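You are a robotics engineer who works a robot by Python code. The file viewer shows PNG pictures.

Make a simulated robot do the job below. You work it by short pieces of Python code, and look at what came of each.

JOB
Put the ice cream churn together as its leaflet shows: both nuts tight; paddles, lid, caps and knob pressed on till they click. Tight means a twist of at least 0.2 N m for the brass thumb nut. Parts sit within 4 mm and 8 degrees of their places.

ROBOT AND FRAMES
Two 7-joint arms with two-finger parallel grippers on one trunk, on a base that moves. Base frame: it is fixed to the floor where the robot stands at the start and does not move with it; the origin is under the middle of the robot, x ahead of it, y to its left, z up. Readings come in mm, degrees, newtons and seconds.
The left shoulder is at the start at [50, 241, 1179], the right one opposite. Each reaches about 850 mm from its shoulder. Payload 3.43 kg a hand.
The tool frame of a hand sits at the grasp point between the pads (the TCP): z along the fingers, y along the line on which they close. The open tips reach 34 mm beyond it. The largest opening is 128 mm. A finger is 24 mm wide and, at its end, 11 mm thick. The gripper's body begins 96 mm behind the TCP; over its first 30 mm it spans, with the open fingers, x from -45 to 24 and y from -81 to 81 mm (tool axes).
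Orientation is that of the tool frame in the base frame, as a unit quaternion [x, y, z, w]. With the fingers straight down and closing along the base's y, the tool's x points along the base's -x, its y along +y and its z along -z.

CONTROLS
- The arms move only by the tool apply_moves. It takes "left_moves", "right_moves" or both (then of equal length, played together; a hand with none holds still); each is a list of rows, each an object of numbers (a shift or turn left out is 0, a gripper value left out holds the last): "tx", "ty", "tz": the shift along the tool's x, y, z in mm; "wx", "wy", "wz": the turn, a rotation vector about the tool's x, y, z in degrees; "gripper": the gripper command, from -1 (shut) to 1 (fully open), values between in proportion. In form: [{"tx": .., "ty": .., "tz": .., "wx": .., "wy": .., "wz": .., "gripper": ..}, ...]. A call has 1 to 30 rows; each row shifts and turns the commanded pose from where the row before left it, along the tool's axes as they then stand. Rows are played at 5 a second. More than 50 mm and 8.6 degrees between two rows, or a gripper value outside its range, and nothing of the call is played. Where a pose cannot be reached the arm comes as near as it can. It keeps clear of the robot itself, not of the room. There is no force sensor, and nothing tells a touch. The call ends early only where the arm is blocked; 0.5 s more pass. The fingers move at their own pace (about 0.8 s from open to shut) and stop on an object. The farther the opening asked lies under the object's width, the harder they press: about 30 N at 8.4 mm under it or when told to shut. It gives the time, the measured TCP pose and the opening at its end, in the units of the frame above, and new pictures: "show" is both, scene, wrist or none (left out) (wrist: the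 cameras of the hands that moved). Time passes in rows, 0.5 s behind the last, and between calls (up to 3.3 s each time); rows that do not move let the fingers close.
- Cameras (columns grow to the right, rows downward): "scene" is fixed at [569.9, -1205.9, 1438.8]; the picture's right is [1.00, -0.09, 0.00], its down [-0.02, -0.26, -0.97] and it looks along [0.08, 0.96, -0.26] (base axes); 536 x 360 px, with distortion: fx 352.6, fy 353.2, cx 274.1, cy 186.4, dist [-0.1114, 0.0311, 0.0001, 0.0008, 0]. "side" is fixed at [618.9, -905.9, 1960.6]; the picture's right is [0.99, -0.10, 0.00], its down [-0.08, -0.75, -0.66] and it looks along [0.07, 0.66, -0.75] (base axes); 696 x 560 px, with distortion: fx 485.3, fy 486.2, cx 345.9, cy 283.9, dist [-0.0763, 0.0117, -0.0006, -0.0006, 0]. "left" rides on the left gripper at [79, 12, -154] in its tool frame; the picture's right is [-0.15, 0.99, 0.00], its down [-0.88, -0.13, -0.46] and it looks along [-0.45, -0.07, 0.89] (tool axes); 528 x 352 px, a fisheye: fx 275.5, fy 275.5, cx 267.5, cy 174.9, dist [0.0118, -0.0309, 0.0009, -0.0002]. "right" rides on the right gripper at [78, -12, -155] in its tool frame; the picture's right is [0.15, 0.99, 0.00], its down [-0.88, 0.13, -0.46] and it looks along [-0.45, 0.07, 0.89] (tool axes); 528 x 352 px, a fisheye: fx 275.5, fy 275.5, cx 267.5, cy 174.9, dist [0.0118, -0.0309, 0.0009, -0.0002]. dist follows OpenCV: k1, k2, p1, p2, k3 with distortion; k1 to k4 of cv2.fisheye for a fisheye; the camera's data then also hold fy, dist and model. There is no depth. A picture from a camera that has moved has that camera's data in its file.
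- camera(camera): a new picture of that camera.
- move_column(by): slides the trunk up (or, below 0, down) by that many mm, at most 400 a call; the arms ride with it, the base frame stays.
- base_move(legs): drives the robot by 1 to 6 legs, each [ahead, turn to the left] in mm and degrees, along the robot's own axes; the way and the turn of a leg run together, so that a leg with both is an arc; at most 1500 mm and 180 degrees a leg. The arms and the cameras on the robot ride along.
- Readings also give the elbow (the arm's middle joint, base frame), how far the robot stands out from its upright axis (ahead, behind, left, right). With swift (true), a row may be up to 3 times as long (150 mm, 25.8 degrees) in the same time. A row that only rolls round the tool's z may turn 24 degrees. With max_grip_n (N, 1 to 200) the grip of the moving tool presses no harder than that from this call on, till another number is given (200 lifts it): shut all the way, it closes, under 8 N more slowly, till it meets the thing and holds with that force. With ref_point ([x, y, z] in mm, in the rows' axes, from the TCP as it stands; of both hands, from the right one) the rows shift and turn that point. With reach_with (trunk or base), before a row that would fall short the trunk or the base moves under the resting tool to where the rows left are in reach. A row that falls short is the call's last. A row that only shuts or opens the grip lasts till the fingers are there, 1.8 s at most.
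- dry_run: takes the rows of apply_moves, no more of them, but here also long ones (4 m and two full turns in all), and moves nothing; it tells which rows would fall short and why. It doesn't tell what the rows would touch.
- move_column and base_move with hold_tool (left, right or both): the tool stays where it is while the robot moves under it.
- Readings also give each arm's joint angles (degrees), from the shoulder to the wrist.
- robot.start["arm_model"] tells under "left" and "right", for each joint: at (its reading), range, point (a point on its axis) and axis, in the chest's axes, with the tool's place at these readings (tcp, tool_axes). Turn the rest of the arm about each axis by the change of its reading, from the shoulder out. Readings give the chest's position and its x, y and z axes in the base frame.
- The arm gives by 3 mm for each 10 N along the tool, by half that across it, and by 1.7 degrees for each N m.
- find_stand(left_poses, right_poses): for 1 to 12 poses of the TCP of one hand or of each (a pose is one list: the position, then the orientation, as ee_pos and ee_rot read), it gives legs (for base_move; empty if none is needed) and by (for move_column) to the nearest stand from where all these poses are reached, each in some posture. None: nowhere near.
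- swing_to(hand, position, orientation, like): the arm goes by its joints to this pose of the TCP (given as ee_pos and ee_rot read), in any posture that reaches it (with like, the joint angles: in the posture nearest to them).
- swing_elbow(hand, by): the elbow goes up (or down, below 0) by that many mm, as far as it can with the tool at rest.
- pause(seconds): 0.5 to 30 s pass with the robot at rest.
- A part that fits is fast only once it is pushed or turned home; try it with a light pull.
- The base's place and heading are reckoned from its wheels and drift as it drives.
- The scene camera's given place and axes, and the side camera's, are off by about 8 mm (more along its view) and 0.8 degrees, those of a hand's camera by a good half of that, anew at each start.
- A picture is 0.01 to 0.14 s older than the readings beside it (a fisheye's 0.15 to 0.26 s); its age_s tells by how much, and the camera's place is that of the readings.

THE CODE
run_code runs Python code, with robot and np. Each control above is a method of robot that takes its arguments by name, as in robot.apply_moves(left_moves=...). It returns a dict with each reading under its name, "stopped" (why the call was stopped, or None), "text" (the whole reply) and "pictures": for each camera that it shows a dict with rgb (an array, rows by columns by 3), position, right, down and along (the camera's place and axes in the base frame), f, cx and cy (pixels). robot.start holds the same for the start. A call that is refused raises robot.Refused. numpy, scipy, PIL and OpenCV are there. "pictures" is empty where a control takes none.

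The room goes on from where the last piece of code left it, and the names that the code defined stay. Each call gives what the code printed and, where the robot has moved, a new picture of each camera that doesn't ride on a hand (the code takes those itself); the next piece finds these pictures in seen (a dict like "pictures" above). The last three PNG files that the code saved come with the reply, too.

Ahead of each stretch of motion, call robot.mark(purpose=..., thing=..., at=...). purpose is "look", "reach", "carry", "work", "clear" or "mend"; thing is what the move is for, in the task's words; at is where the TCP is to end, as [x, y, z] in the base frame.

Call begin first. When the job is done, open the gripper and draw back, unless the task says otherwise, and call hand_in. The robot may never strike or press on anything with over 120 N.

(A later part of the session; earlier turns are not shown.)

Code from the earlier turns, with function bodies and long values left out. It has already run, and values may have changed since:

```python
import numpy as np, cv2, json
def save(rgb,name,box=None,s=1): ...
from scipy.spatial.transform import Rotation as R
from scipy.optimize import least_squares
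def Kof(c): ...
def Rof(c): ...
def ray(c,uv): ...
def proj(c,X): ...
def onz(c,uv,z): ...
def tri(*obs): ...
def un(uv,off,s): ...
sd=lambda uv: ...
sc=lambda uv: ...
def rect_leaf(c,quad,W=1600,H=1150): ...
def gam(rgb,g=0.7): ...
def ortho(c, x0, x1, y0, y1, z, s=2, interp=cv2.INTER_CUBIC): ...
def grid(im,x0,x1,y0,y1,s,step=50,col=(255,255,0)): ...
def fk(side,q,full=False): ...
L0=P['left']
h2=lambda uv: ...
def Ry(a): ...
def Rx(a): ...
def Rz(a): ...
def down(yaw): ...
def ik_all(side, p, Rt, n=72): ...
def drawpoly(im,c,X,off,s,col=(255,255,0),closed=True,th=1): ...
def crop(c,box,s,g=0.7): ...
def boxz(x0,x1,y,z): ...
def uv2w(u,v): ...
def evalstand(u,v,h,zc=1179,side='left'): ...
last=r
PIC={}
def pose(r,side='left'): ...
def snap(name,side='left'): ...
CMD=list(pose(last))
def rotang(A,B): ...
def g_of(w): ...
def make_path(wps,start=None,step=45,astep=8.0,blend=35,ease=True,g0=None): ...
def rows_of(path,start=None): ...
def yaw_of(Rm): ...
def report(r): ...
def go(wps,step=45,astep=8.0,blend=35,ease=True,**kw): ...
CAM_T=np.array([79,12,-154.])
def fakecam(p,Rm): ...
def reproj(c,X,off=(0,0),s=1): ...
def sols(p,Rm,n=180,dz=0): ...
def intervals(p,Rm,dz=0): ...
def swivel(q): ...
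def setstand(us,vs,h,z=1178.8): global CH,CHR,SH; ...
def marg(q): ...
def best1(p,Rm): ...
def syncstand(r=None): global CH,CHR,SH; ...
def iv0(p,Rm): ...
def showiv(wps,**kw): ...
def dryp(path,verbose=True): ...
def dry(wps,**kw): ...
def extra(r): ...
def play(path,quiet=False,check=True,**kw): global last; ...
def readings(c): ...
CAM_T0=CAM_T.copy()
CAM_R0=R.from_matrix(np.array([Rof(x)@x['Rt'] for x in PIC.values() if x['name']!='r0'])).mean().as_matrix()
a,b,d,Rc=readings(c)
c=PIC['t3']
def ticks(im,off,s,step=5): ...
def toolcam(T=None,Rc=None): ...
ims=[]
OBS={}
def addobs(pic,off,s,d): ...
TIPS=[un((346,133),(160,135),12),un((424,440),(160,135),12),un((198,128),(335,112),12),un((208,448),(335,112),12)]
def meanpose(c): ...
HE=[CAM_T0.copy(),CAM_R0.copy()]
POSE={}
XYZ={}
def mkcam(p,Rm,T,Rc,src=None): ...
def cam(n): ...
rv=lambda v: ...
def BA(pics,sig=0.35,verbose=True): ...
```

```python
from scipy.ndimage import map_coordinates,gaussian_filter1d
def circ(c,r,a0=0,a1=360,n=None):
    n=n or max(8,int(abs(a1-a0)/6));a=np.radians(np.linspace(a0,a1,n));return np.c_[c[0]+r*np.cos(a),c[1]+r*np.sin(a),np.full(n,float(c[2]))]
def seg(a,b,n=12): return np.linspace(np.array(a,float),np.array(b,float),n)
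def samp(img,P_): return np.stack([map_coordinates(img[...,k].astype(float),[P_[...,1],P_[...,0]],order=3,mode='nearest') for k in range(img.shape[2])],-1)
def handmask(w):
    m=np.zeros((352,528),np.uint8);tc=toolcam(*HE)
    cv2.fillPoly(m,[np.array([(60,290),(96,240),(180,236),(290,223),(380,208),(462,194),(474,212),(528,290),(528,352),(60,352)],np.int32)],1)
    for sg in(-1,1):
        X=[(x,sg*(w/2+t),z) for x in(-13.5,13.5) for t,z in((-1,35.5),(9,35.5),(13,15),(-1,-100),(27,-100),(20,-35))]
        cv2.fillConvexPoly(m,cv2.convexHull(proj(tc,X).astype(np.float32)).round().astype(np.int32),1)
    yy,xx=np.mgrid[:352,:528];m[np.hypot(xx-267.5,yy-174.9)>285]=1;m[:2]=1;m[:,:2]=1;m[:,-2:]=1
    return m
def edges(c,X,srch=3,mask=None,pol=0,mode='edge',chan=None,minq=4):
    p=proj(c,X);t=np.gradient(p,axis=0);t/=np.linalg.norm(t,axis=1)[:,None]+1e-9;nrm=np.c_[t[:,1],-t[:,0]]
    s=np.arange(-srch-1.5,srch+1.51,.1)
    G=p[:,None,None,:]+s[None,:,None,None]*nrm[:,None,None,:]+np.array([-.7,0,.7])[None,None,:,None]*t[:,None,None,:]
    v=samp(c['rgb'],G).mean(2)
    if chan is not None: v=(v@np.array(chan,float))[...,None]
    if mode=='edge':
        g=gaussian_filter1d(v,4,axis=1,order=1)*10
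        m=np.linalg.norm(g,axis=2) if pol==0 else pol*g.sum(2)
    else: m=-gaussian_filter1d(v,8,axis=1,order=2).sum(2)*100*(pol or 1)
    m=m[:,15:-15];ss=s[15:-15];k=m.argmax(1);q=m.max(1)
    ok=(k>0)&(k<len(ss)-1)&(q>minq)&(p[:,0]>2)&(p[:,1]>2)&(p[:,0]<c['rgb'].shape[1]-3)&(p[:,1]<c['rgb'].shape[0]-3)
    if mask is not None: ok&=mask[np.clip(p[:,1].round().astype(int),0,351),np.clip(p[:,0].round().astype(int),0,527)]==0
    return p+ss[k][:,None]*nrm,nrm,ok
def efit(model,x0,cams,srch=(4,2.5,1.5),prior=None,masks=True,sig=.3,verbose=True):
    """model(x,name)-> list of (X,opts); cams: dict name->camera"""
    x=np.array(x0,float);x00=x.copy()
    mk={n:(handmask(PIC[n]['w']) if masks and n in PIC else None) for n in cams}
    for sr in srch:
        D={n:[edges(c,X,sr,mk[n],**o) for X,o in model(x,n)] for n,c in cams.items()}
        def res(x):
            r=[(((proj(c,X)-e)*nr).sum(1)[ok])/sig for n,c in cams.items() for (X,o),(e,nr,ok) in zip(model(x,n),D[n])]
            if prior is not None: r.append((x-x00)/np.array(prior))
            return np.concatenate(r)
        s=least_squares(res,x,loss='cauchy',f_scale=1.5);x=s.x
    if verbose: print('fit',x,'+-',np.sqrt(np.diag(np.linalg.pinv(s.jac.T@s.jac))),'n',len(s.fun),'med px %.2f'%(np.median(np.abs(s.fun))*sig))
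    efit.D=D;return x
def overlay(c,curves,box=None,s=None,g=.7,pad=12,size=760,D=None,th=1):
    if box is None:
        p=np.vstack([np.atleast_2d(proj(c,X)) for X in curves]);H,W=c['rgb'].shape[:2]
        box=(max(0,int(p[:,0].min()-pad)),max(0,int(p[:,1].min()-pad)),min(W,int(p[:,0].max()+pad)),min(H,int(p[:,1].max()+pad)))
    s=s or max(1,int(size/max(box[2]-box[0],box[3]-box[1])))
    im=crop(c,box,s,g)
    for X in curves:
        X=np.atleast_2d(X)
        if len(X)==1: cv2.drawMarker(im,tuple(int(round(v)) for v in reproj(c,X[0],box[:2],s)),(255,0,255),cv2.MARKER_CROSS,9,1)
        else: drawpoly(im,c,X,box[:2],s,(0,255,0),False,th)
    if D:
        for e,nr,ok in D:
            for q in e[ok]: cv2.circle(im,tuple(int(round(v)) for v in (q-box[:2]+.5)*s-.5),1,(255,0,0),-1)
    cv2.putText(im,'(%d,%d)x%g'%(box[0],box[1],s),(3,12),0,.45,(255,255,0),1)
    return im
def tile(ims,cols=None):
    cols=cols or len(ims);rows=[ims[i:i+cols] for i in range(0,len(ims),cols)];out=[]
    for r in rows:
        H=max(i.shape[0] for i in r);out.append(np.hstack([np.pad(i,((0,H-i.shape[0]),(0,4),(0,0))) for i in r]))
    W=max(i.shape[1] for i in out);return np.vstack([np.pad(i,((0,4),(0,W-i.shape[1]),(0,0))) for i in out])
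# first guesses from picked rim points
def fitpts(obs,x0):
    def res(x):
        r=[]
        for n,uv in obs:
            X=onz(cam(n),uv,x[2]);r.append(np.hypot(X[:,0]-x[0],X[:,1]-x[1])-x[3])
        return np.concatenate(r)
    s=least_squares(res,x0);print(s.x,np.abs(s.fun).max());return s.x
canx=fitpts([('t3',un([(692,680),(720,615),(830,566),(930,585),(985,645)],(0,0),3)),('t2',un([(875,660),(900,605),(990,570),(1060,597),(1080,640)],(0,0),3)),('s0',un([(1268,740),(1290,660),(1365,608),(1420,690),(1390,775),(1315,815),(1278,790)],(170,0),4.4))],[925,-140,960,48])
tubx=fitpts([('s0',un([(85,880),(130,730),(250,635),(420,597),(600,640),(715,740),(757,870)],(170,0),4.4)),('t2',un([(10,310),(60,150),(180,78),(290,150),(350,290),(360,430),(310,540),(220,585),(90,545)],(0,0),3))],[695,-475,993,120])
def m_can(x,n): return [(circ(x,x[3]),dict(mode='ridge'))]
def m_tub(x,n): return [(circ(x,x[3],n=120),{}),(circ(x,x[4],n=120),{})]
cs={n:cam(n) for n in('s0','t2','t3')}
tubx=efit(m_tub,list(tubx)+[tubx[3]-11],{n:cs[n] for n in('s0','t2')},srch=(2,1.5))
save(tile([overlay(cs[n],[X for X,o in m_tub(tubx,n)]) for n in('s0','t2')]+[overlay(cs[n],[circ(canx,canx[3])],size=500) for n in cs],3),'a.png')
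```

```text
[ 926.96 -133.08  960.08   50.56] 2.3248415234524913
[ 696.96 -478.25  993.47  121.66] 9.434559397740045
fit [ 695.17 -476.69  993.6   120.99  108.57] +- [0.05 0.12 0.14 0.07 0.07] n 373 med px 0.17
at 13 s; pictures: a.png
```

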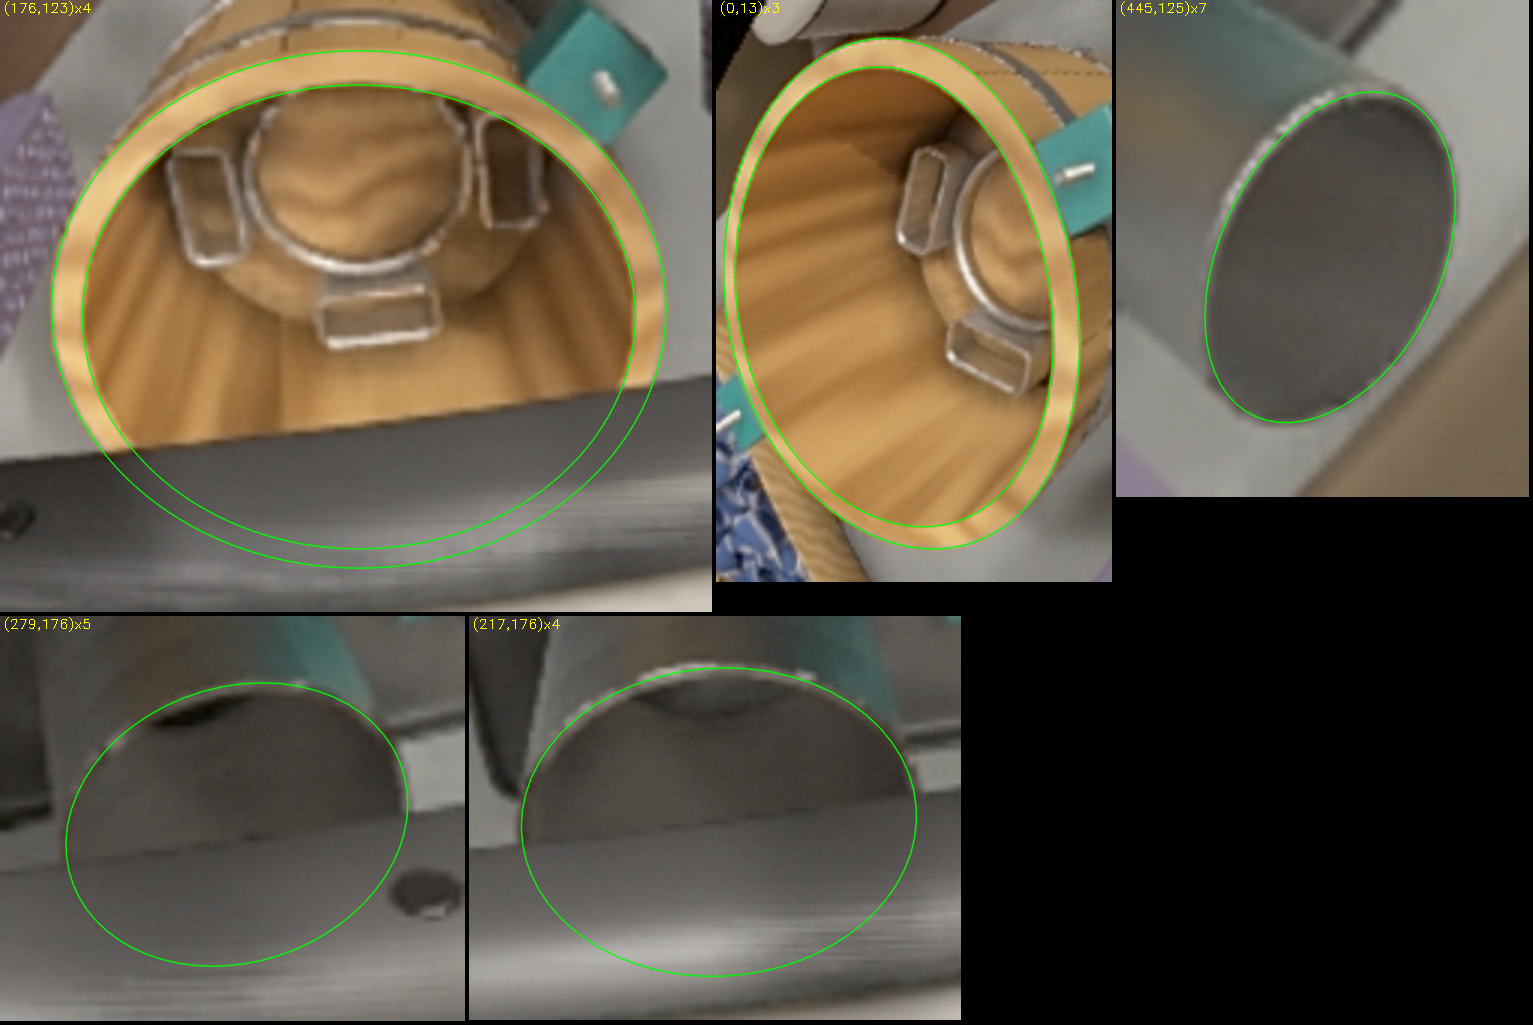

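```python
def rrect(c,a,b,rad,yaw,n=8):
    # rounded rectangle, half sizes a (along yaw) and b
    out=[]
    for k,(sx,sy) in enumerate(((1,1),(-1,1),(-1,-1),(1,-1))):
        t=np.radians(np.linspace(90*k,90*k+90,4));cc=np.array([sx*(a-rad),sy*(b-rad)])
        arc=cc+rad*np.c_[np.cos(t),np.sin(t)];out.append(arc)
        nx=[(-1,1),(-1,-1),(1,-1),(1,1)][k];c2=np.array([nx[0]*(a-rad),nx[1]*(b-rad)])+rad*np.array([np.cos(t[-1]),np.sin(t[-1])])
        out.append(np.linspace(arc[-1],c2,n+2)[1:-1])
    Q=np.vstack(out);Q=np.vstack([Q,Q[:1]]);return np.c_[Q,np.zeros(len(Q))]@Rz(yaw).T+np.array(c[:3],float)
print('holder corners',tri((cs['s0'],un((327,346),(176,123),4)),(cs['t2'],un((950-716,352),(0,13),3))),tri((cs['s0'],un((436,331),(176,123),4)),(cs['t2'],un((1025-716,393),(0,13),3))))
print('studN top',tri((cs['s0'],un((612,100),(176,123),4)),(cs['t2'],un((1060-716,178),(0,13),3))),'base',tri((cs['s0'],un((599,80),(176,123),4)),(cs['t2'],un((1088-716,171),(0,13),3))))
TC=tubx[:2].copy()
def m_in(x,n):
    o=[(circ((x[0],x[1],x[2]),x[3],*( (-150,70) if n=='s0' else (-170,-10))),dict(mode='ridge'))]
    for k in ((0,1,-1) if n=='s0' else (0,-1)):
        a=x[4]+90*k;o.append((rrect(np.r_[x[:2],x[5]]+Rz(a)@[x[6],0,0],x[8],x[7],5,a),dict(mode='ridge')))
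    return o
inx=efit(m_in,[*TC,843,55,-36,860,80,28,14],{n:cs[n] for n in('s0','t2')},srch=(4,3,2,1.5),prior=[2,2,20,5,5,20,10,5,5])
save(tile([overlay(cs[n],[X for X,o in m_in(inx,n)],D=efit.D[n],size=800) for n in('s0','t2')]),'a.png')
```

```text
holder corners (array([ 747.81, -551.25,  857.15]), [array([-0. , -0.6]), array([-0.3,  0.6])]) (array([ 787.09, -507.18,  848.76]), [array([0. , 0.1]), array([ 0. , -0.1])])
studN top (array([ 673.85, -339.39, 1013.71]), [array([-0. ,  0.5]), array([ 0.3, -0.5])]) base (array([ 674.24, -339.81,  992.17]), [array([-0. ,  0.2]), array([ 0.2, -0.2])])
fit [ 693.47 -475.96  838.76   56.33  -35.89  856.75   76.03   30.89   13.85] +- [0.13 0.18 0.56 0.24 0.08 0.35 0.15 0.1  0.11] n 309 med px 0.30
at 13 s; pictures: a.png
```

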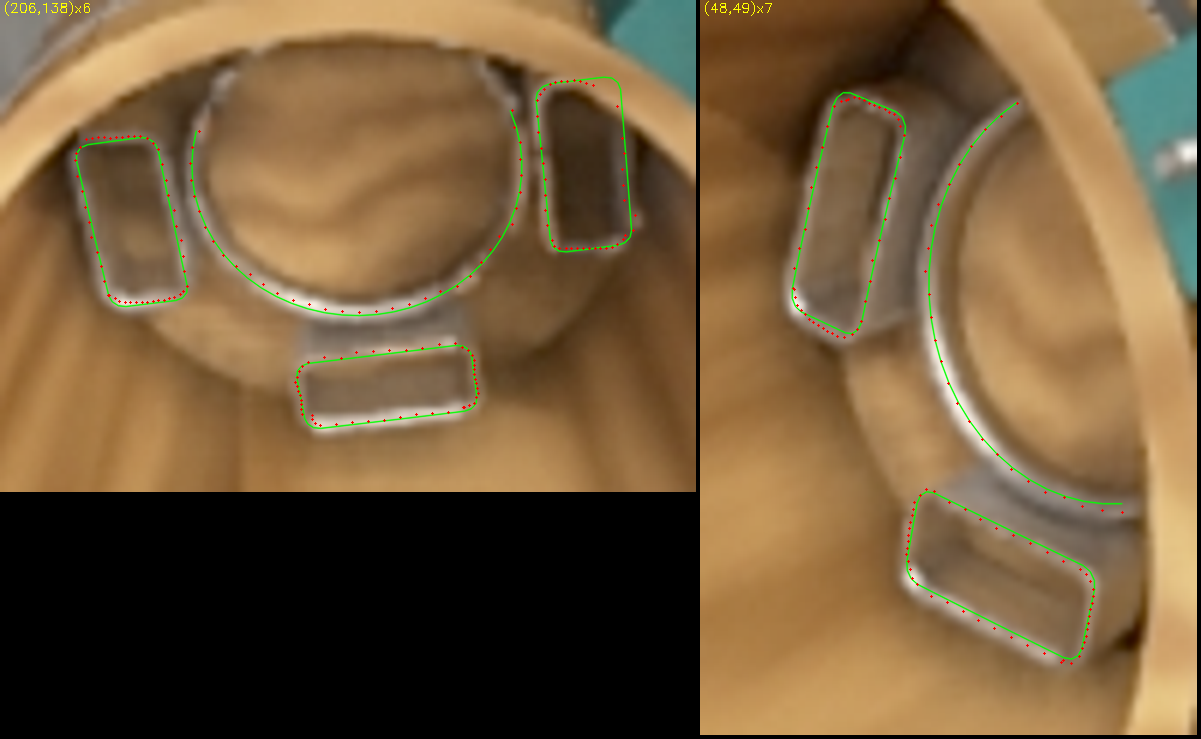

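```python
def m_can2(x,n): return [(circ(x,x[3],*{'t3':(95,265),'t2':(100,265),'s0':(0,360)}[n],n=40),dict(mode='ridge'))]
canx=efit(m_can2,[926,-134.5,960,50.5],cs,srch=(2,1.5))
def resync(c=None):
    c=c or last
    CMD[0]=CMD[0].copy()
pc=np.array([canx[0],canx[1],958.])
robot.mark(purpose='reach',thing='can',at=pc.tolist())
go([((868,pc[1]-4.5,972),down(5)),(pc,down(5))],blend=25)
c=snap('c0');print(meanpose(c)[0]-CMD[0])
x=efit(lambda x,n:[(circ((x[0],x[1],canx[2]),canx[3],n=80),dict(mode='ridge'))],canx[:2],{'c0':cam('c0')})
save(overlay(cam('c0'),[circ((x[0],x[1],canx[2]),canx[3])],(120,60,420,260),4,D=efit.D['c0']),'a.png')
```

```text
fit [ 931.46 -133.26  958.19   53.56] +- [0.62 0.17 0.61 0.26] n 98 med px 0.44
t 14.9 stopped None | tcp [ 932.4 -131.9  956.9] err [ 0.94  1.36 -1.1 ] rot err [-0.11 -0.12 -0.07] | w 128.0 | yaw 4.9 
   q [117.0, 70.2, -122.4, 90.9, -81.2, 83.0, -122.1] elbow [736.3, 94.9, 1222.3] chest [299.2, -241.7, 1179.4]
[ 0.51  1.28 -1.79]
fit [ 930.1  -134.01] +- [0.06 0.1 ] n 57 med px 0.74
at 15 s; pictures: scene, side, a.png
```

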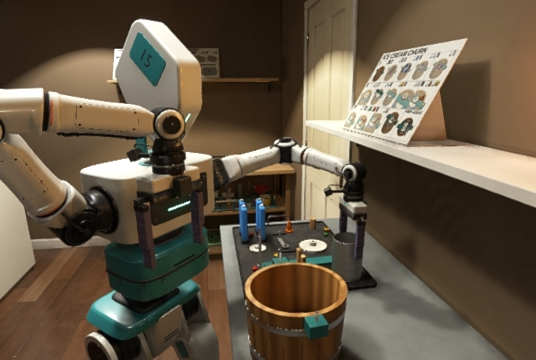

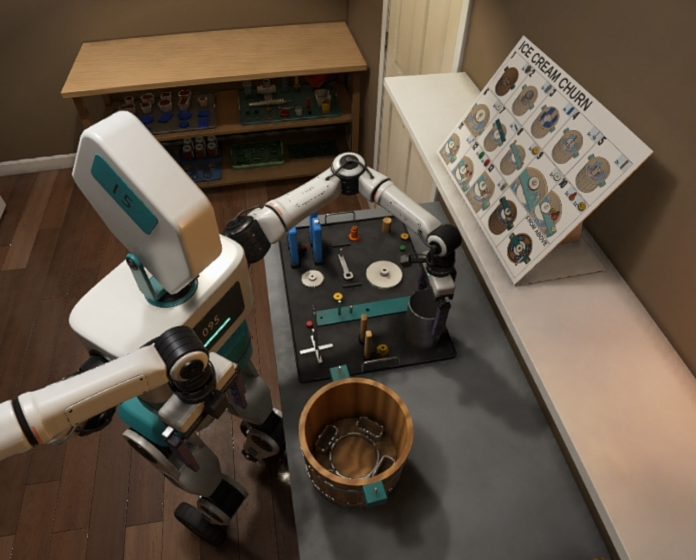

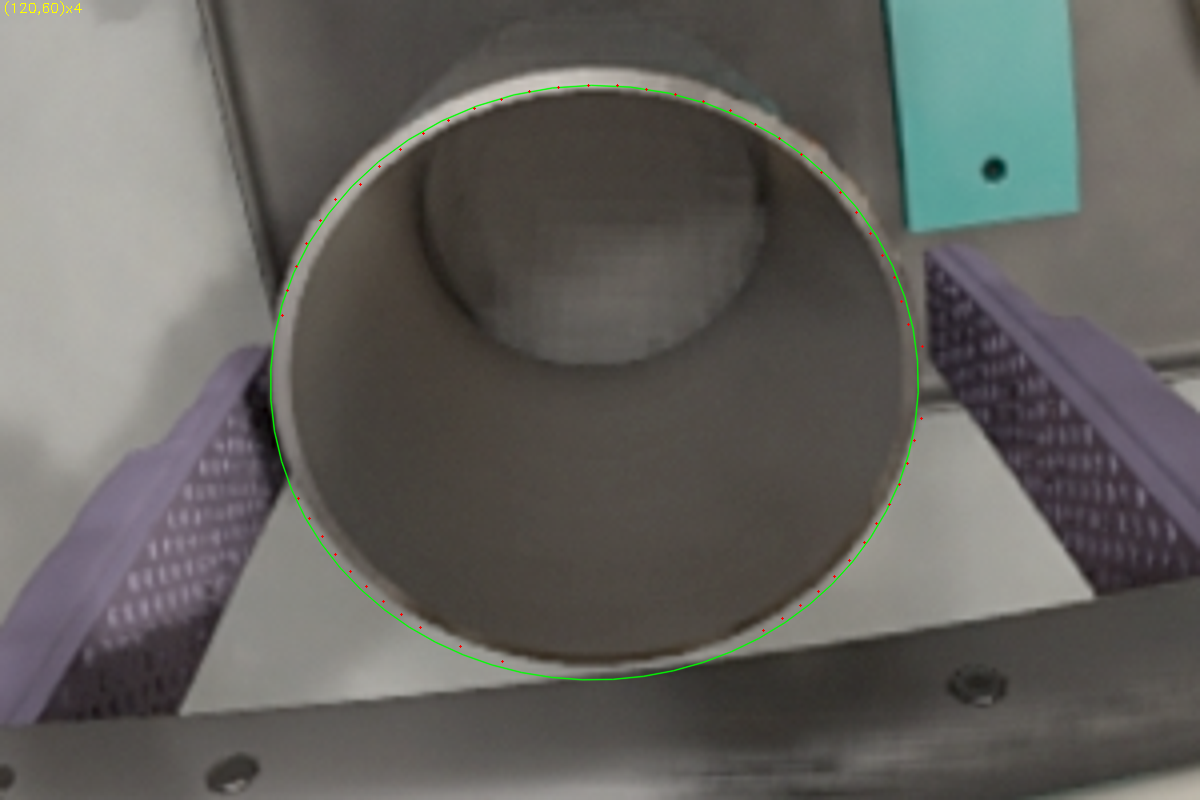

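```python
def sync(n,k=1.0):
    p,Rm=POSE[n] if n in POSE else meanpose(PIC[n])
    CMD[0]=CMD[0]+k*(p-CMD[0]);CMD[1]=(R.from_rotvec(k*R.from_matrix(Rm@CMD[1].T).as_rotvec())).as_matrix()@CMD[1]
def m_can3(x,n):
    if n=='c0': return [(circ(x,x[3],n=80),dict(pol=1)),(circ(x,x[4],n=80),dict(pol=-1))]
    return [(circ(x,(x[3]+x[4])/2,*{'t3':(95,265),'t2':(100,265),'s0':(120,280)}[n],n=30),dict(mode='ridge'))]
cs['c0']=cam('c0')
canx=efit(m_can3,[927.5,-134,959,50.5,53.5],cs,srch=(2,1.5,1.2))
im=overlay(cs['c0'],[X for X,o in m_can3(canx,'c0')],(170,60,370,240),3,D=efit.D['c0'])
save(im,'a.png');print(meanpose(PIC['c0'])[0])
```

```text
fit [ 925.55 -133.46  961.09   50.17   52.52] +- [0.16 0.06 0.28 0.09 0.09] n 128 med px 0.21
[ 931.96 -131.98  956.21]
at 15 s; pictures: a.png
```

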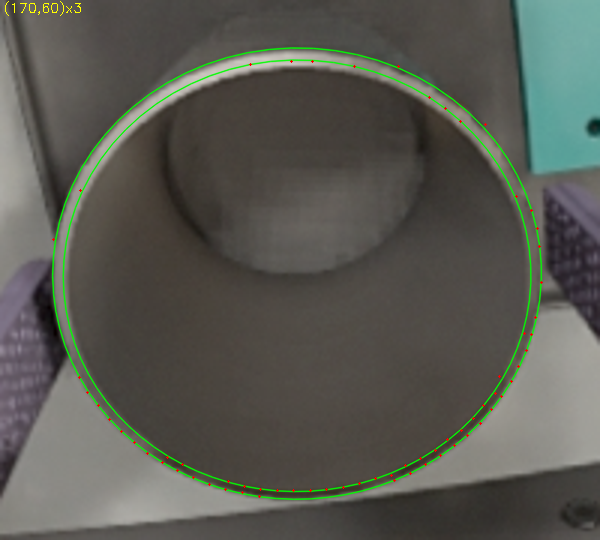

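```python
def m_can3(x,n):
    if n=='c0': return [(circ(x,x[3],n=80),dict(pol=-1)),(circ(x,x[4],100,260,n=40),dict(pol=1))]
    return [(circ(x,(x[3]+x[4])/2,*{'t3':(95,265),'t2':(100,265),'s0':(120,280)}[n],n=30),dict(mode='ridge'))]
canx=efit(m_can3,[926.5,-133.6,961,48.5,52.5],cs,srch=(2,1.5,1.2))
im=overlay(cs['c0'],[X for X,o in m_can3(canx,'c0')],(170,60,370,240),3,D=efit.D['c0'])
assert np.hypot(canx[0]-926.5,canx[1]+133.6)<2.5
sync('c0')
pc=np.array([canx[0],canx[1],CMD[0][2]])
play([(pc,CMD[1],g_of(118)),(pc,CMD[1],g_of(90)),(pc,CMD[1],g_of(90))])
c=snap('c1')
save(tile([im,crop(c,(170,60,370,240),3)]),'a.png')
```

```text
fit [ 926.6  -133.53  960.04   49.75   52.69] +- [0.13 0.04 0.25 0.09 0.1 ] n 147 med px 0.20
t 15.9 stopped None | tcp [ 927.6 -133.4  957.1] err [1.   0.13 0.89] rot err [-0.13 -0.14 -0.02] | w 103.2 | yaw 4.9 
   q [117.3, 70.6, -122.3, 92.4, -81.6, 83.1, -121.0] elbow [733.8, 98.6, 1224.2] chest [299.2, -241.6, 1179.4]
at 16 s; pictures: scene, side, a.png
```

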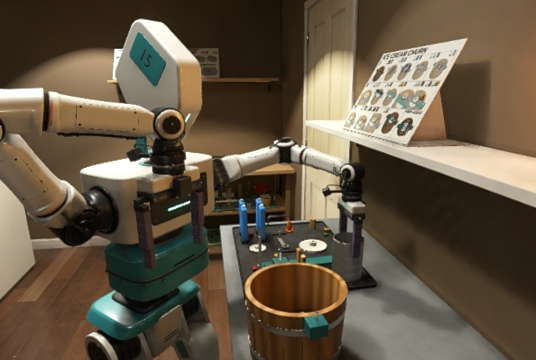

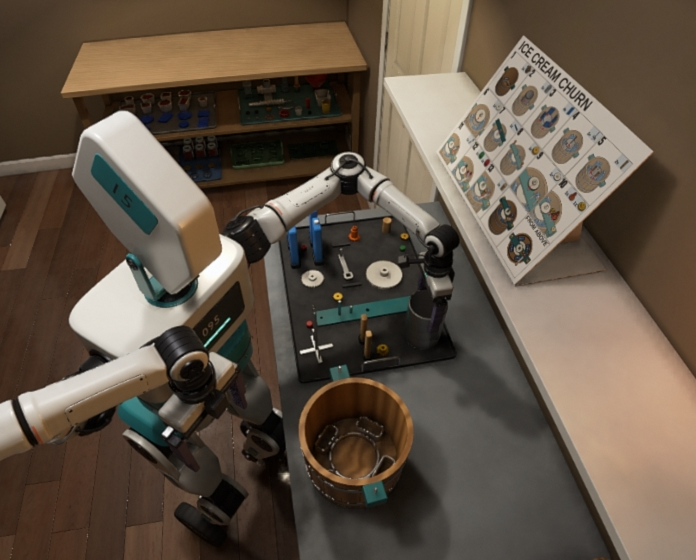

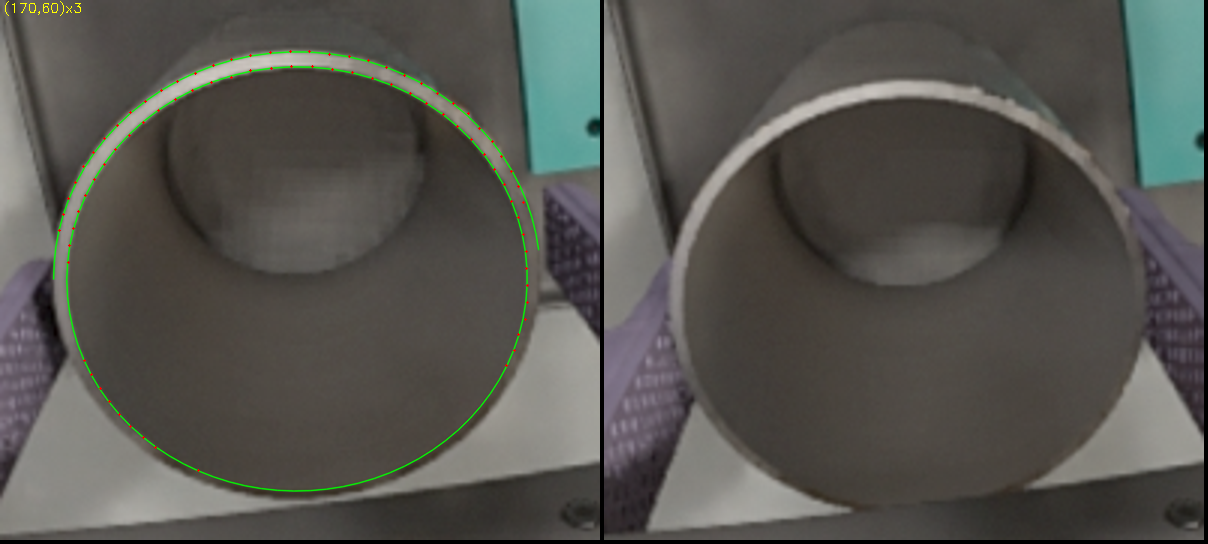

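```python
robot.mark(purpose='carry',thing='can',at=[694,-476,965])
W=[((923,-134,986),down(5)),((850,-148,1000),down(3)),((832,-215,1140),down(-3)),((775,-370,1160),down(-14)),((694.5,-476.3,1152),down(-22))]
go(W,blend=22)
c=snap('c2');print(meanpose(c)[0]-CMD[0])
save(crop(c,(0,0,528,290),3,.8),'a.png')
```

```text
t 19.5 stopped None | tcp [ 697.  -477.6 1152.6] err [ 2.5 -1.3  0.6] rot err [0.16 0.2  0.21] | w 103.2 | yaw -21.8 
   q [125.6, 12.3, -102.7, 75.8, -55.3, 94.9, -105.5] elbow [712.4, -179.6, 1354.6] chest [299.4, -241.8, 1178.9]
[ 1.2  -2.14  1.55]
at 19 s; pictures: scene, side, a.png
```

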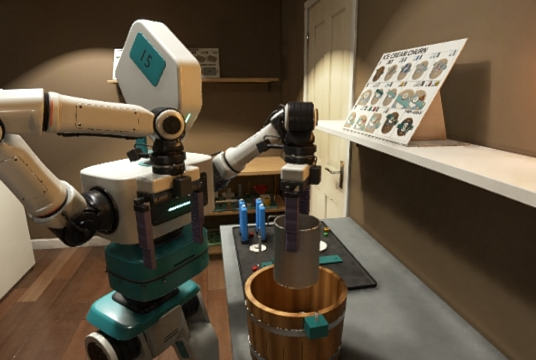

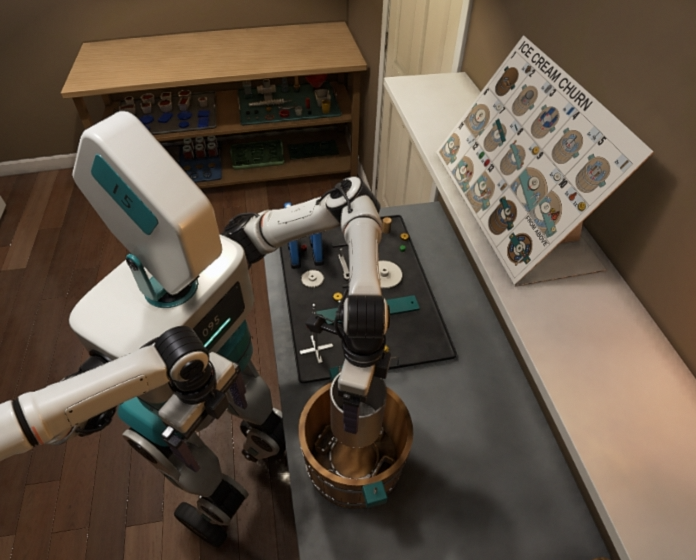

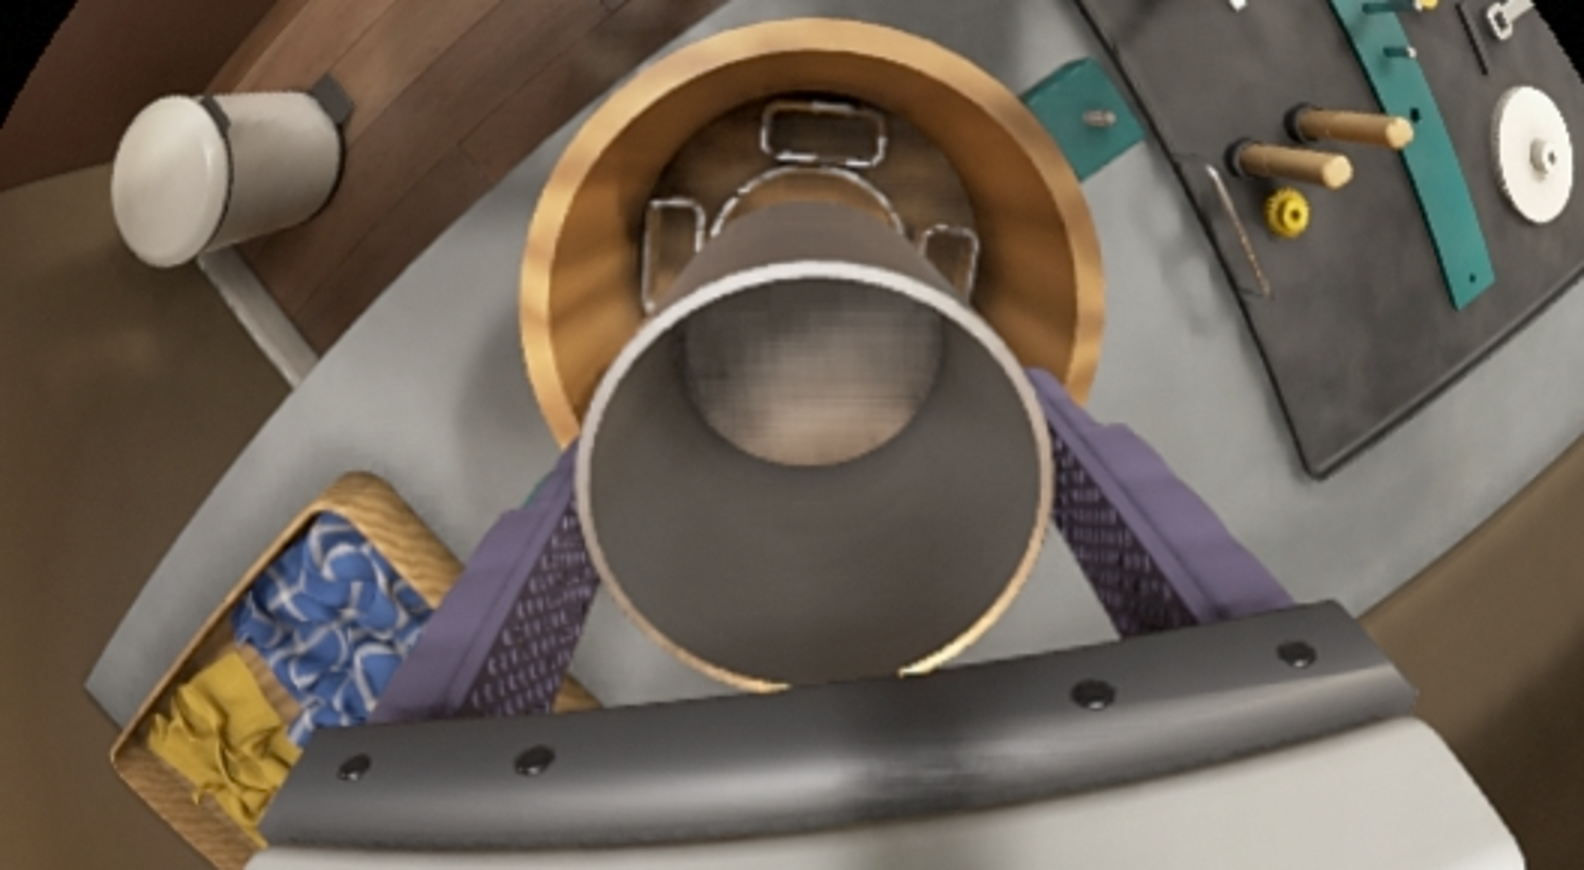

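```python
addobs('c2',(0,0),3,dict(padA=(1400,132),padB=(1338,171),idler=(1292,213),bC=(1416,115),bB=(1472,278),lid=(1551,158),pinS=(1411,51),bFR=(1459,310),bFL=(1494,281)))
addobs('c0',(120,60),4,dict(bB=(993,169),bFR=(909,232),bFL=(1080,211)))
PAR=dict(tx=695.,ty=-476.6,tz=993.6,ro=121.,ri=108.6,tyaw=-81.,ringz=839.,ringr=56.3,hz=857.,hr=76.,ha=31.,hb=13.9,
         cx=926.6,cy=-133.5,cz=960.,cri=49.7,cro=52.7)
def tubcurves(P_,rim=None,ring=None,hold=()):
    o=[];c=(P_['tx'],P_['ty'])
    if rim: o+=[(circ((*c,P_['tz']),P_['ro'],*rim,n=int((rim[1]-rim[0])/4)),{}),(circ((*c,P_['tz']),P_['ri'],*rim,n=int((rim[1]-rim[0])/4)),{})]
    if ring: o.append((circ((*c,P_['ringz']),P_['ringr'],*ring),dict(mode='ridge')))
    for k in hold:
        a=P_['tyaw']+45+90*k;o.append((rrect(np.r_[c,P_['hz']]+Rz(a)@[P_['hr'],0,0],P_['hb'],P_['ha'],5,a,n=5),dict(mode='ridge')))
    return o
def cancurves(P_,a):
    c=(P_['cx'],P_['cy'],P_['cz'])
    if a is None: return [(circ(c,P_['cri'],n=60),dict(pol=-1)),(circ(c,P_['cro'],100,260,n=30),dict(pol=1))]
    return [(circ(c,(P_['cri']+P_['cro'])/2,*a,n=24),dict(mode='ridge'))]
CURV={'s0':lambda P_:tubcurves(P_,(0,360),(-150,70),(0,-1))+cancurves(P_,(120,280)),'t2':lambda P_:tubcurves(P_,(0,360),(-170,-10),(0,-1))+cancurves(P_,(100,265)),
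      't3':lambda P_:tubcurves(P_,(-10,60))[:1]+cancurves(P_,(95,265)),'c0':lambda P_:cancurves(P_,None),'c2':lambda P_:tubcurves(P_,(45,270),(115,200),(2,))}
EDG={};XTRA=[]
def detect(n,srch=1.5):
    c=cam(n);m=handmask(PIC[n]['w']);EDG[n]=[edges(c,X,srch,m,**o) for X,o in CURV[n](PAR)]
def BA(pics,sig=0.35,esig=0.7,verbose=False,fixed=(),fixHE=False):
    fs=[f for f in OBS if sum(p in pics for p in OBS[f])>=2]
    X0=np.array([tri(*[(cam(p),uv) for p,uv in OBS[f].items() if p in pics])[0] for f in fs]).reshape(-1,3)
    mp={p:meanpose(PIC[p]) for p in pics};n=len(pics);keys=[k for k in PAR if k not in fixed];P0=dict(PAR);m=7+6*n+3*len(fs)
    idx={p:[i for i,f in enumerate(fs) if p in OBS[f]] for p in pics};uvs={p:np.array([OBS[fs[i]][p] for i in idx[p]]) for p in pics}
    def unp(x):
        P_=dict(P0);P_.update({k:P0[k]+x[m+i] for i,k in enumerate(keys)})
        return CAM_T0+x[:3],CAM_R0@rv(x[3:6]).T,x[6],{p:(mp[p][0]+x[7+6*i:10+6*i],rv(x[10+6*i:13+6*i])@mp[p][1]) for i,p in enumerate(pics)},X0+x[7+6*n:m].reshape(-1,3),P_
    def res(x):
        T,Rc,dw,ps,X,P_=unp(x);w=11.4+dw;tc=toolcam(T,Rc)
        r=[x[:3]/6,x[3:6]/0.5,[dw/1]]
        r.append(((proj(tc,[(w,-64,34),(-w,-64,34),(w,64,34),(-w,64,34)])-TIPS)/TIPSIG).ravel());r.append(x[m:]/20)
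        for f in XTRA: r.append(f(tc,w,P_))
        for i,p in enumerate(pics):
            r.append(x[7+6*i:10+6*i]/0.45);r.append(x[10+6*i:13+6*i]/0.05);c=mkcam(*ps[p],T,Rc)
            if len(idx[p]): r.append(((proj(c,X[idx[p]])-uvs[p])/sig).ravel())
            if p in EDG:
                for (Xc,o),(e,nr,ok) in zip(CURV[p](P_),EDG[p]): r.append(((proj(c,Xc)-e)*nr).sum(1)[ok]/esig)
        return np.concatenate(r)
    x0=np.zeros(m+len(keys));x0[:3]=HE[0]-CAM_T0;x0[3:6]=np.degrees(R.from_matrix(HE[1].T@CAM_R0).as_rotvec())
    s=least_squares(res,x0,loss='soft_l1',f_scale=1.5,max_nfev=15)
    T,Rc,dw,ps,X,P_=unp(s.x);HE[0],HE[1]=T,Rc;POSE.update(ps);XYZ.update(dict(zip(fs,X)));PAR.update(P_)
    sd_=np.sqrt(np.diag(np.linalg.inv(s.jac.T@s.jac)))
    print('T',T,'+-',sd_[:3],'rot',s.x[3:6],'+-',sd_[3:6],'w %.1f cost %.0f dof %d'%(11.4+dw,2*s.cost,len(s.fun)-len(s.x)),'tips',s.fun[7:15]*TIPSIG)
    print(' '.join('%s=%.2f(%.1f)'%(k,PAR[k],sd_[m+i]) for i,k in enumerate(keys)))
    if verbose:
        for i,p in enumerate(pics): print(p,s.x[7+6*i:13+6*i])
    if verbose>1:
        for i,f in enumerate(fs): print('%-9s'%f,X[i],'+-',sd_[7+6*n+3*i:10+6*n+3*i].round(1),{p:np.round(proj(cam(p),X[i])-uv,1).tolist() for p,uv in OBS[f].items() if p in pics and np.abs(proj(cam(p),X[i])-uv).max()>.6})
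TIPSIG=.5
PICS=['s0','t2','t3','c0','c2']
for sr in(2.5,1.5):
    for n in PICS: detect(n,sr)
    BA(PICS,verbose=2*(sr<2))
def m_canh(x,n):
    ax=np.array([x[3],x[4],1.]);top=np.array([x[0],x[1],x[2]]);bot=top+ax*x[5]
    return [(circ(top,PAR['cri'],n=60),dict(pol=1)),(circ(top,PAR['cro'],-80,80,n=30),dict(pol=-1)),(circ(bot,PAR['cro'],-40,40,n=20),{}),(circ(top+ax*x[6],PAR['cri'],100,260,n=30),{})]
tc=toolcam(*HE);tc['rgb']=PIC['c2']['rgb']
hx=efit(m_canh,[0,0,-3,0,0,139,136],{'c2':tc},srch=(3,2,1.5),prior=[5,5,5,.02,.02,2,3])
save(tile([overlay(tc,[X for X,o in m_canh(hx,0)],D=efit.D['c2']),overlay(cam('c2'),[X for X,o in CURV['c2'](PAR)],D=EDG['c2'])]),'a.png')
```

```text
T [  77.18    7.48 -163.91] +- [0.41 0.34 0.69] rot [-0.49 -0.18  0.17] +- [0.07 0.07 0.09] w 11.3 cost 255 dof 845 tips [-0.29  0.1   0.33 -0.21 -0.04  0.04  0.02  0.22]
tx=694.82(0.5) ty=-474.96(0.6) tz=995.06(1.0) ro=120.18(0.2) ri=107.89(0.2) tyaw=-81.08(0.2) ringz=840.38(1.4) ringr=56.00(0.3) hz=858.23(1.2) hr=75.60(0.3) ha=30.83(0.2) hb=13.64(0.2) cx=927.61(0.9) cy=-133.49(0.4) cz=960.48(1.2) cri=50.25(0.4) cro=53.25(0.4)
T [  77.17    7.37 -163.92] +- [0.41 0.34 0.69] rot [-0.51 -0.18  0.15] +- [0.07 0.07 0.09] w 11.3 cost 202 dof 846 tips [-0.29  0.07  0.32 -0.23 -0.03  0.06  0.02  0.23]
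tx=694.88(0.5) ty=-474.93(0.6) tz=995.05(0.9) ro=120.18(0.2) ri=107.89(0.2) tyaw=-81.08(0.2) ringz=840.22(1.4) ringr=56.07(0.3) hz=858.14(1.2) hr=75.70(0.3) ha=30.89(0.2) hb=13.73(0.2) cx=927.40(1.0) cy=-133.60(0.4) cz=960.54(1.2) cri=50.05(0.3) cro=53.01(0.4)
s0 [ 0.01  0.66  0.12  0.01 -0.02  0.06]
t2 [-0.09 -0.15 -0.26 -0.09 -0.01 -0.04]
t3 [-0.81 -0.   -0.14  0.01  0.02 -0.01]
c0 [ 0.64  0.05  1.19  0.01 -0.   -0.01]
c2 [ 0.14 -0.44 -0.37  0.02  0.   -0.  ]
bA        [646.57 -51.7  829.24] +- [0.7 1.2 2.9] {}
bC        [783.97 -35.58 828.91] +- [0.8 0.9 2.2] {}
pinT      [700.52 -45.31 890.16] +- [0.8 1.2 2.7] {}
pinS      [734.02 -41.37 856.56] +- [0.7 0.8 1.8] {}
nut1      [701.    19.4  835.31] +- [0.7 1.1 2.3] {}
lid       [854.57 100.55 848.76] +- [1.5 2.4 3.3] {}
green     [930.53 207.14 835.05] +- [3.2 4.9 5.2] {}
nut2      [949.25 262.27 836.32] +- [ 6.7 12.  11. ] {}
knob      [890.3  298.49 876.08] +- [ 3.9 10.   7.6] {}
padA      [ 757.31 -136.78  929.36] +- [0.6 0.5 1.4] {'t2': [0.6, 0.7]}
padB      [ 762.22 -191.57  928.93] +- [0.6 0.4 1.3] {}
idler     [ 808.47 -177.5   833.31] +- [0.8 0.5 1.9] {}
crankpin  [727.18 195.15 858.4 ] +- [0.9 5.3 5.5] {}
bNR       [635.24 -75.96 820.94] +- [0.7 1.  2.8] {}
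bNL       [629.64 -26.41 826.07] +- [0.7 1.3 3. ] {}
bFR       [939.32 -44.18 828.97] +- [1.2 0.9 2.2] {}
bB        [921.61 -19.93 828.22] +- [1.1 0.9 2.2] {}
bFL       [934.28   8.1  827.84] +- [1.3 1.5 2.8] {}
fit [ -0.94  -0.31  -2.09   0.01   0.   138.94 138.51] +- [0.04 0.05 0.13 0.   0.   1.95 0.49] n 111 med px 0.10
at 19 s; pictures: a.png
```

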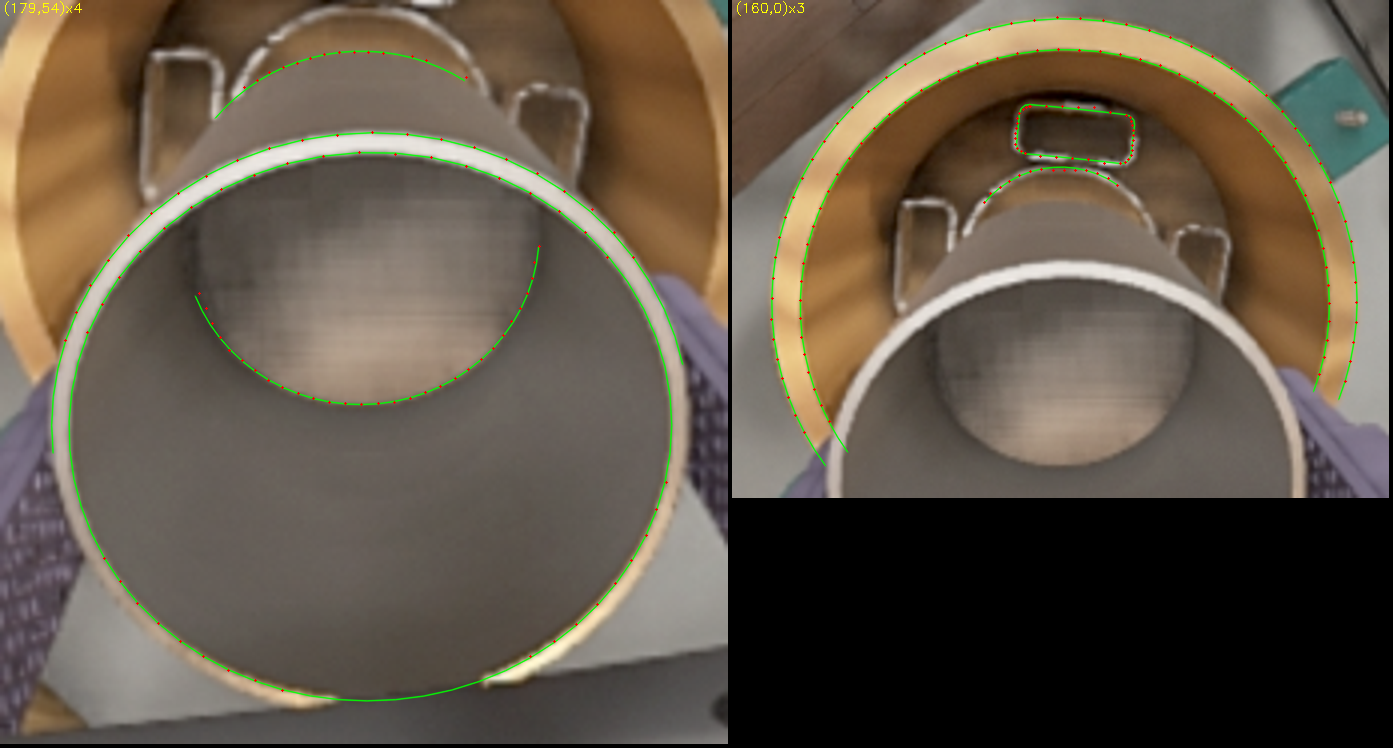

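```python
print(hx.round(4).tolist())
sync('c2')
Rm=down(-22);off=np.array([hx[0]+hx[3]*139,hx[1]+hx[4]*139,hx[2]+139.5])
def tcp_for(pt,Rm,off): return np.array(pt,float)-Rm@off
go([(tcp_for((PAR['tx'],PAR['ty'],850),Rm,off),Rm)])
c=snap('c3');print(meanpose(c)[0]-CMD[0])
CURV['c3']=lambda P_:tubcurves(P_,(50,265),(110,205),(2,));PICS.append('c3')
for sr in(2.5,1.5): detect('c3',sr);BA(PICS)
p,Rr=POSE['c3'];print('can bottom',p+Rr@off,'target',PAR['tx'],PAR['ty'],'pose-cmd',p-CMD[0])
save(overlay(cam('c3'),[X for X,o in CURV['c3'](PAR)]+[circ(p+Rr@off,53,110,205)],(100,0,440,200),4,D=EDG['c3']),'a.png')
```

```text
[-0.9447, -0.307, -2.0908, 0.0052, 0.0019, 138.9447, 138.5137]
t 21.1 stopped None | tcp [ 695.1 -474.2  985.5] err [ 0.41  0.61 -1.91] rot err [-0.07 -0.34 -0.15] | w 103.2 | yaw -22.1 
   q [112.7, 15.1, -111.4, 91.0, -68.0, 75.7, -98.0] elbow [747.3, -186.4, 1290.2] chest [299.4, -242.5, 1177.7]
[-0.02  0.38 -1.91]
T [  77.27    7.51 -163.97] +- [0.4  0.33 0.69] rot [-0.5  -0.19  0.19] +- [0.06 0.06 0.08] w 11.3 cost 252 dof 972 tips [-0.26  0.15  0.37 -0.16 -0.08  0.04 -0.01  0.22]
tx=694.50(0.5) ty=-474.55(0.4) tz=995.68(0.9) ro=120.03(0.2) ri=107.81(0.2) tyaw=-81.06(0.1) ringz=841.29(1.2) ringr=55.93(0.2) hz=858.91(1.1) hr=75.75(0.2) ha=30.97(0.1) hb=13.97(0.1) cx=927.15(0.9) cy=-133.71(0.4) cz=960.86(1.2) cri=50.00(0.3) cro=52.96(0.4)
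T [  77.28    7.52 -163.97] +- [0.4  0.33 0.69] rot [-0.49 -0.19  0.19] +- [0.06 0.06 0.08] w 11.3 cost 249 dof 972 tips [-0.26  0.15  0.37 -0.16 -0.09  0.04 -0.01  0.22]
tx=694.50(0.5) ty=-474.56(0.4) tz=995.68(0.9) ro=120.03(0.2) ri=107.81(0.2) tyaw=-81.07(0.1) ringz=841.33(1.2) ringr=55.92(0.2) hz=858.93(1.1) hr=75.76(0.2) ha=31.02(0.1) hb=13.97(0.1) cx=927.15(0.9) cy=-133.71(0.4) cz=960.86(1.2) cri=50.00(0.3) cro=52.96(0.4)
can bottom [ 696.41 -474.63  847.41] target 694.503698437565 -474.5582604793281 pose-cmd [ 0.7   0.21 -2.59]
at 21 s; pictures: scene, side, a.png
```

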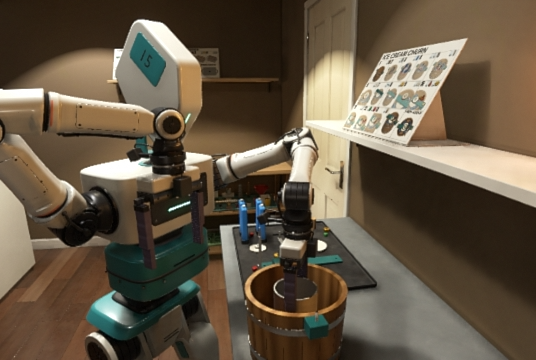

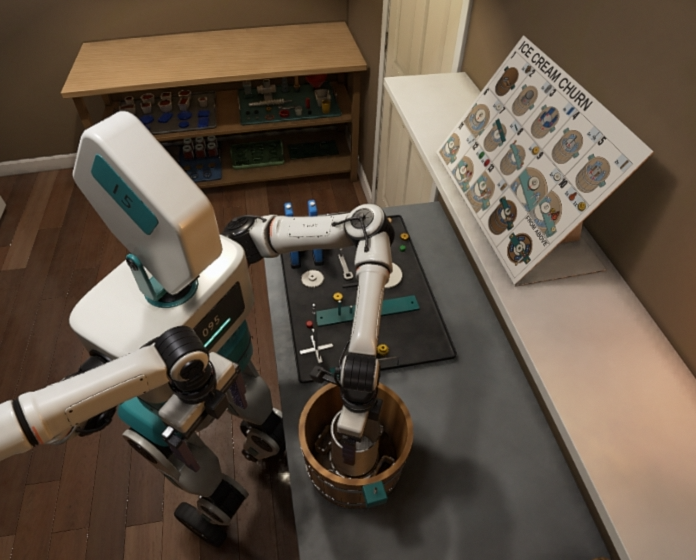

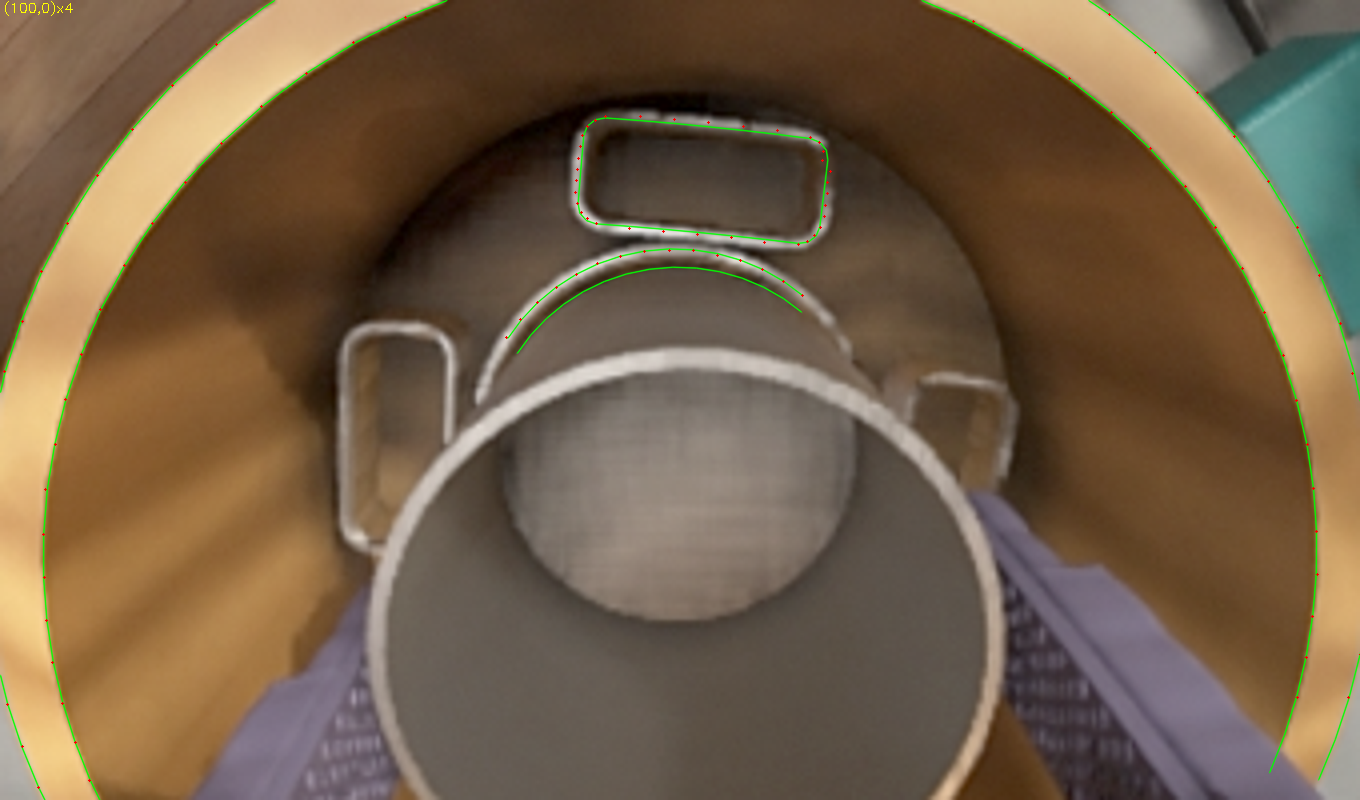

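```python
def rel(d,g=None,step=45,ease=True,**kw): return go([(CMD[0]+np.array(d,float),CMD[1],g)],step=step,ease=ease,**kw)
def state(n):
    c=snap(n);p,Rr=meanpose(c);print(n,'pose',p,'err',p-CMD[0],'rot',np.degrees(R.from_matrix(Rr@CMD[1].T).as_rotvec()),'w',c['w']);return c
sync('c3');p0=CMD[0].copy();Rm=CMD[1]
go([(p0+[-1.7,0.1,-2],Rm),(p0+[-1.7,0.1,-20],Rm)],step=6,blend=0)
c=state('c4');p,Rr=meanpose(c);print('can bottom',p+Rr@off)
save(crop(c,(100,0,440,200),3),'a.png')
```

```text
t 22.5 stopped None | tcp [ 692.6 -474.9  966. ] err [-1.09 -0.4   1.18] rot err [-0.15 -0.22 -0.  ] | w 103.2 | yaw -22.1 
   q [111.0, 14.7, -112.5, 91.7, -70.0, 73.7, -96.6] elbow [746.6, -188.6, 1278.4] chest [299.5, -242.5, 1177.7]
c4 pose [ 692.71 -475.46  965.7 ] err [-0.98 -0.96  0.88] rot [-0.11 -0.26 -0.03] w 103.2
can bottom [ 694.35 -475.75  828.3 ]
at 23 s; pictures: scene, side, a.png
```

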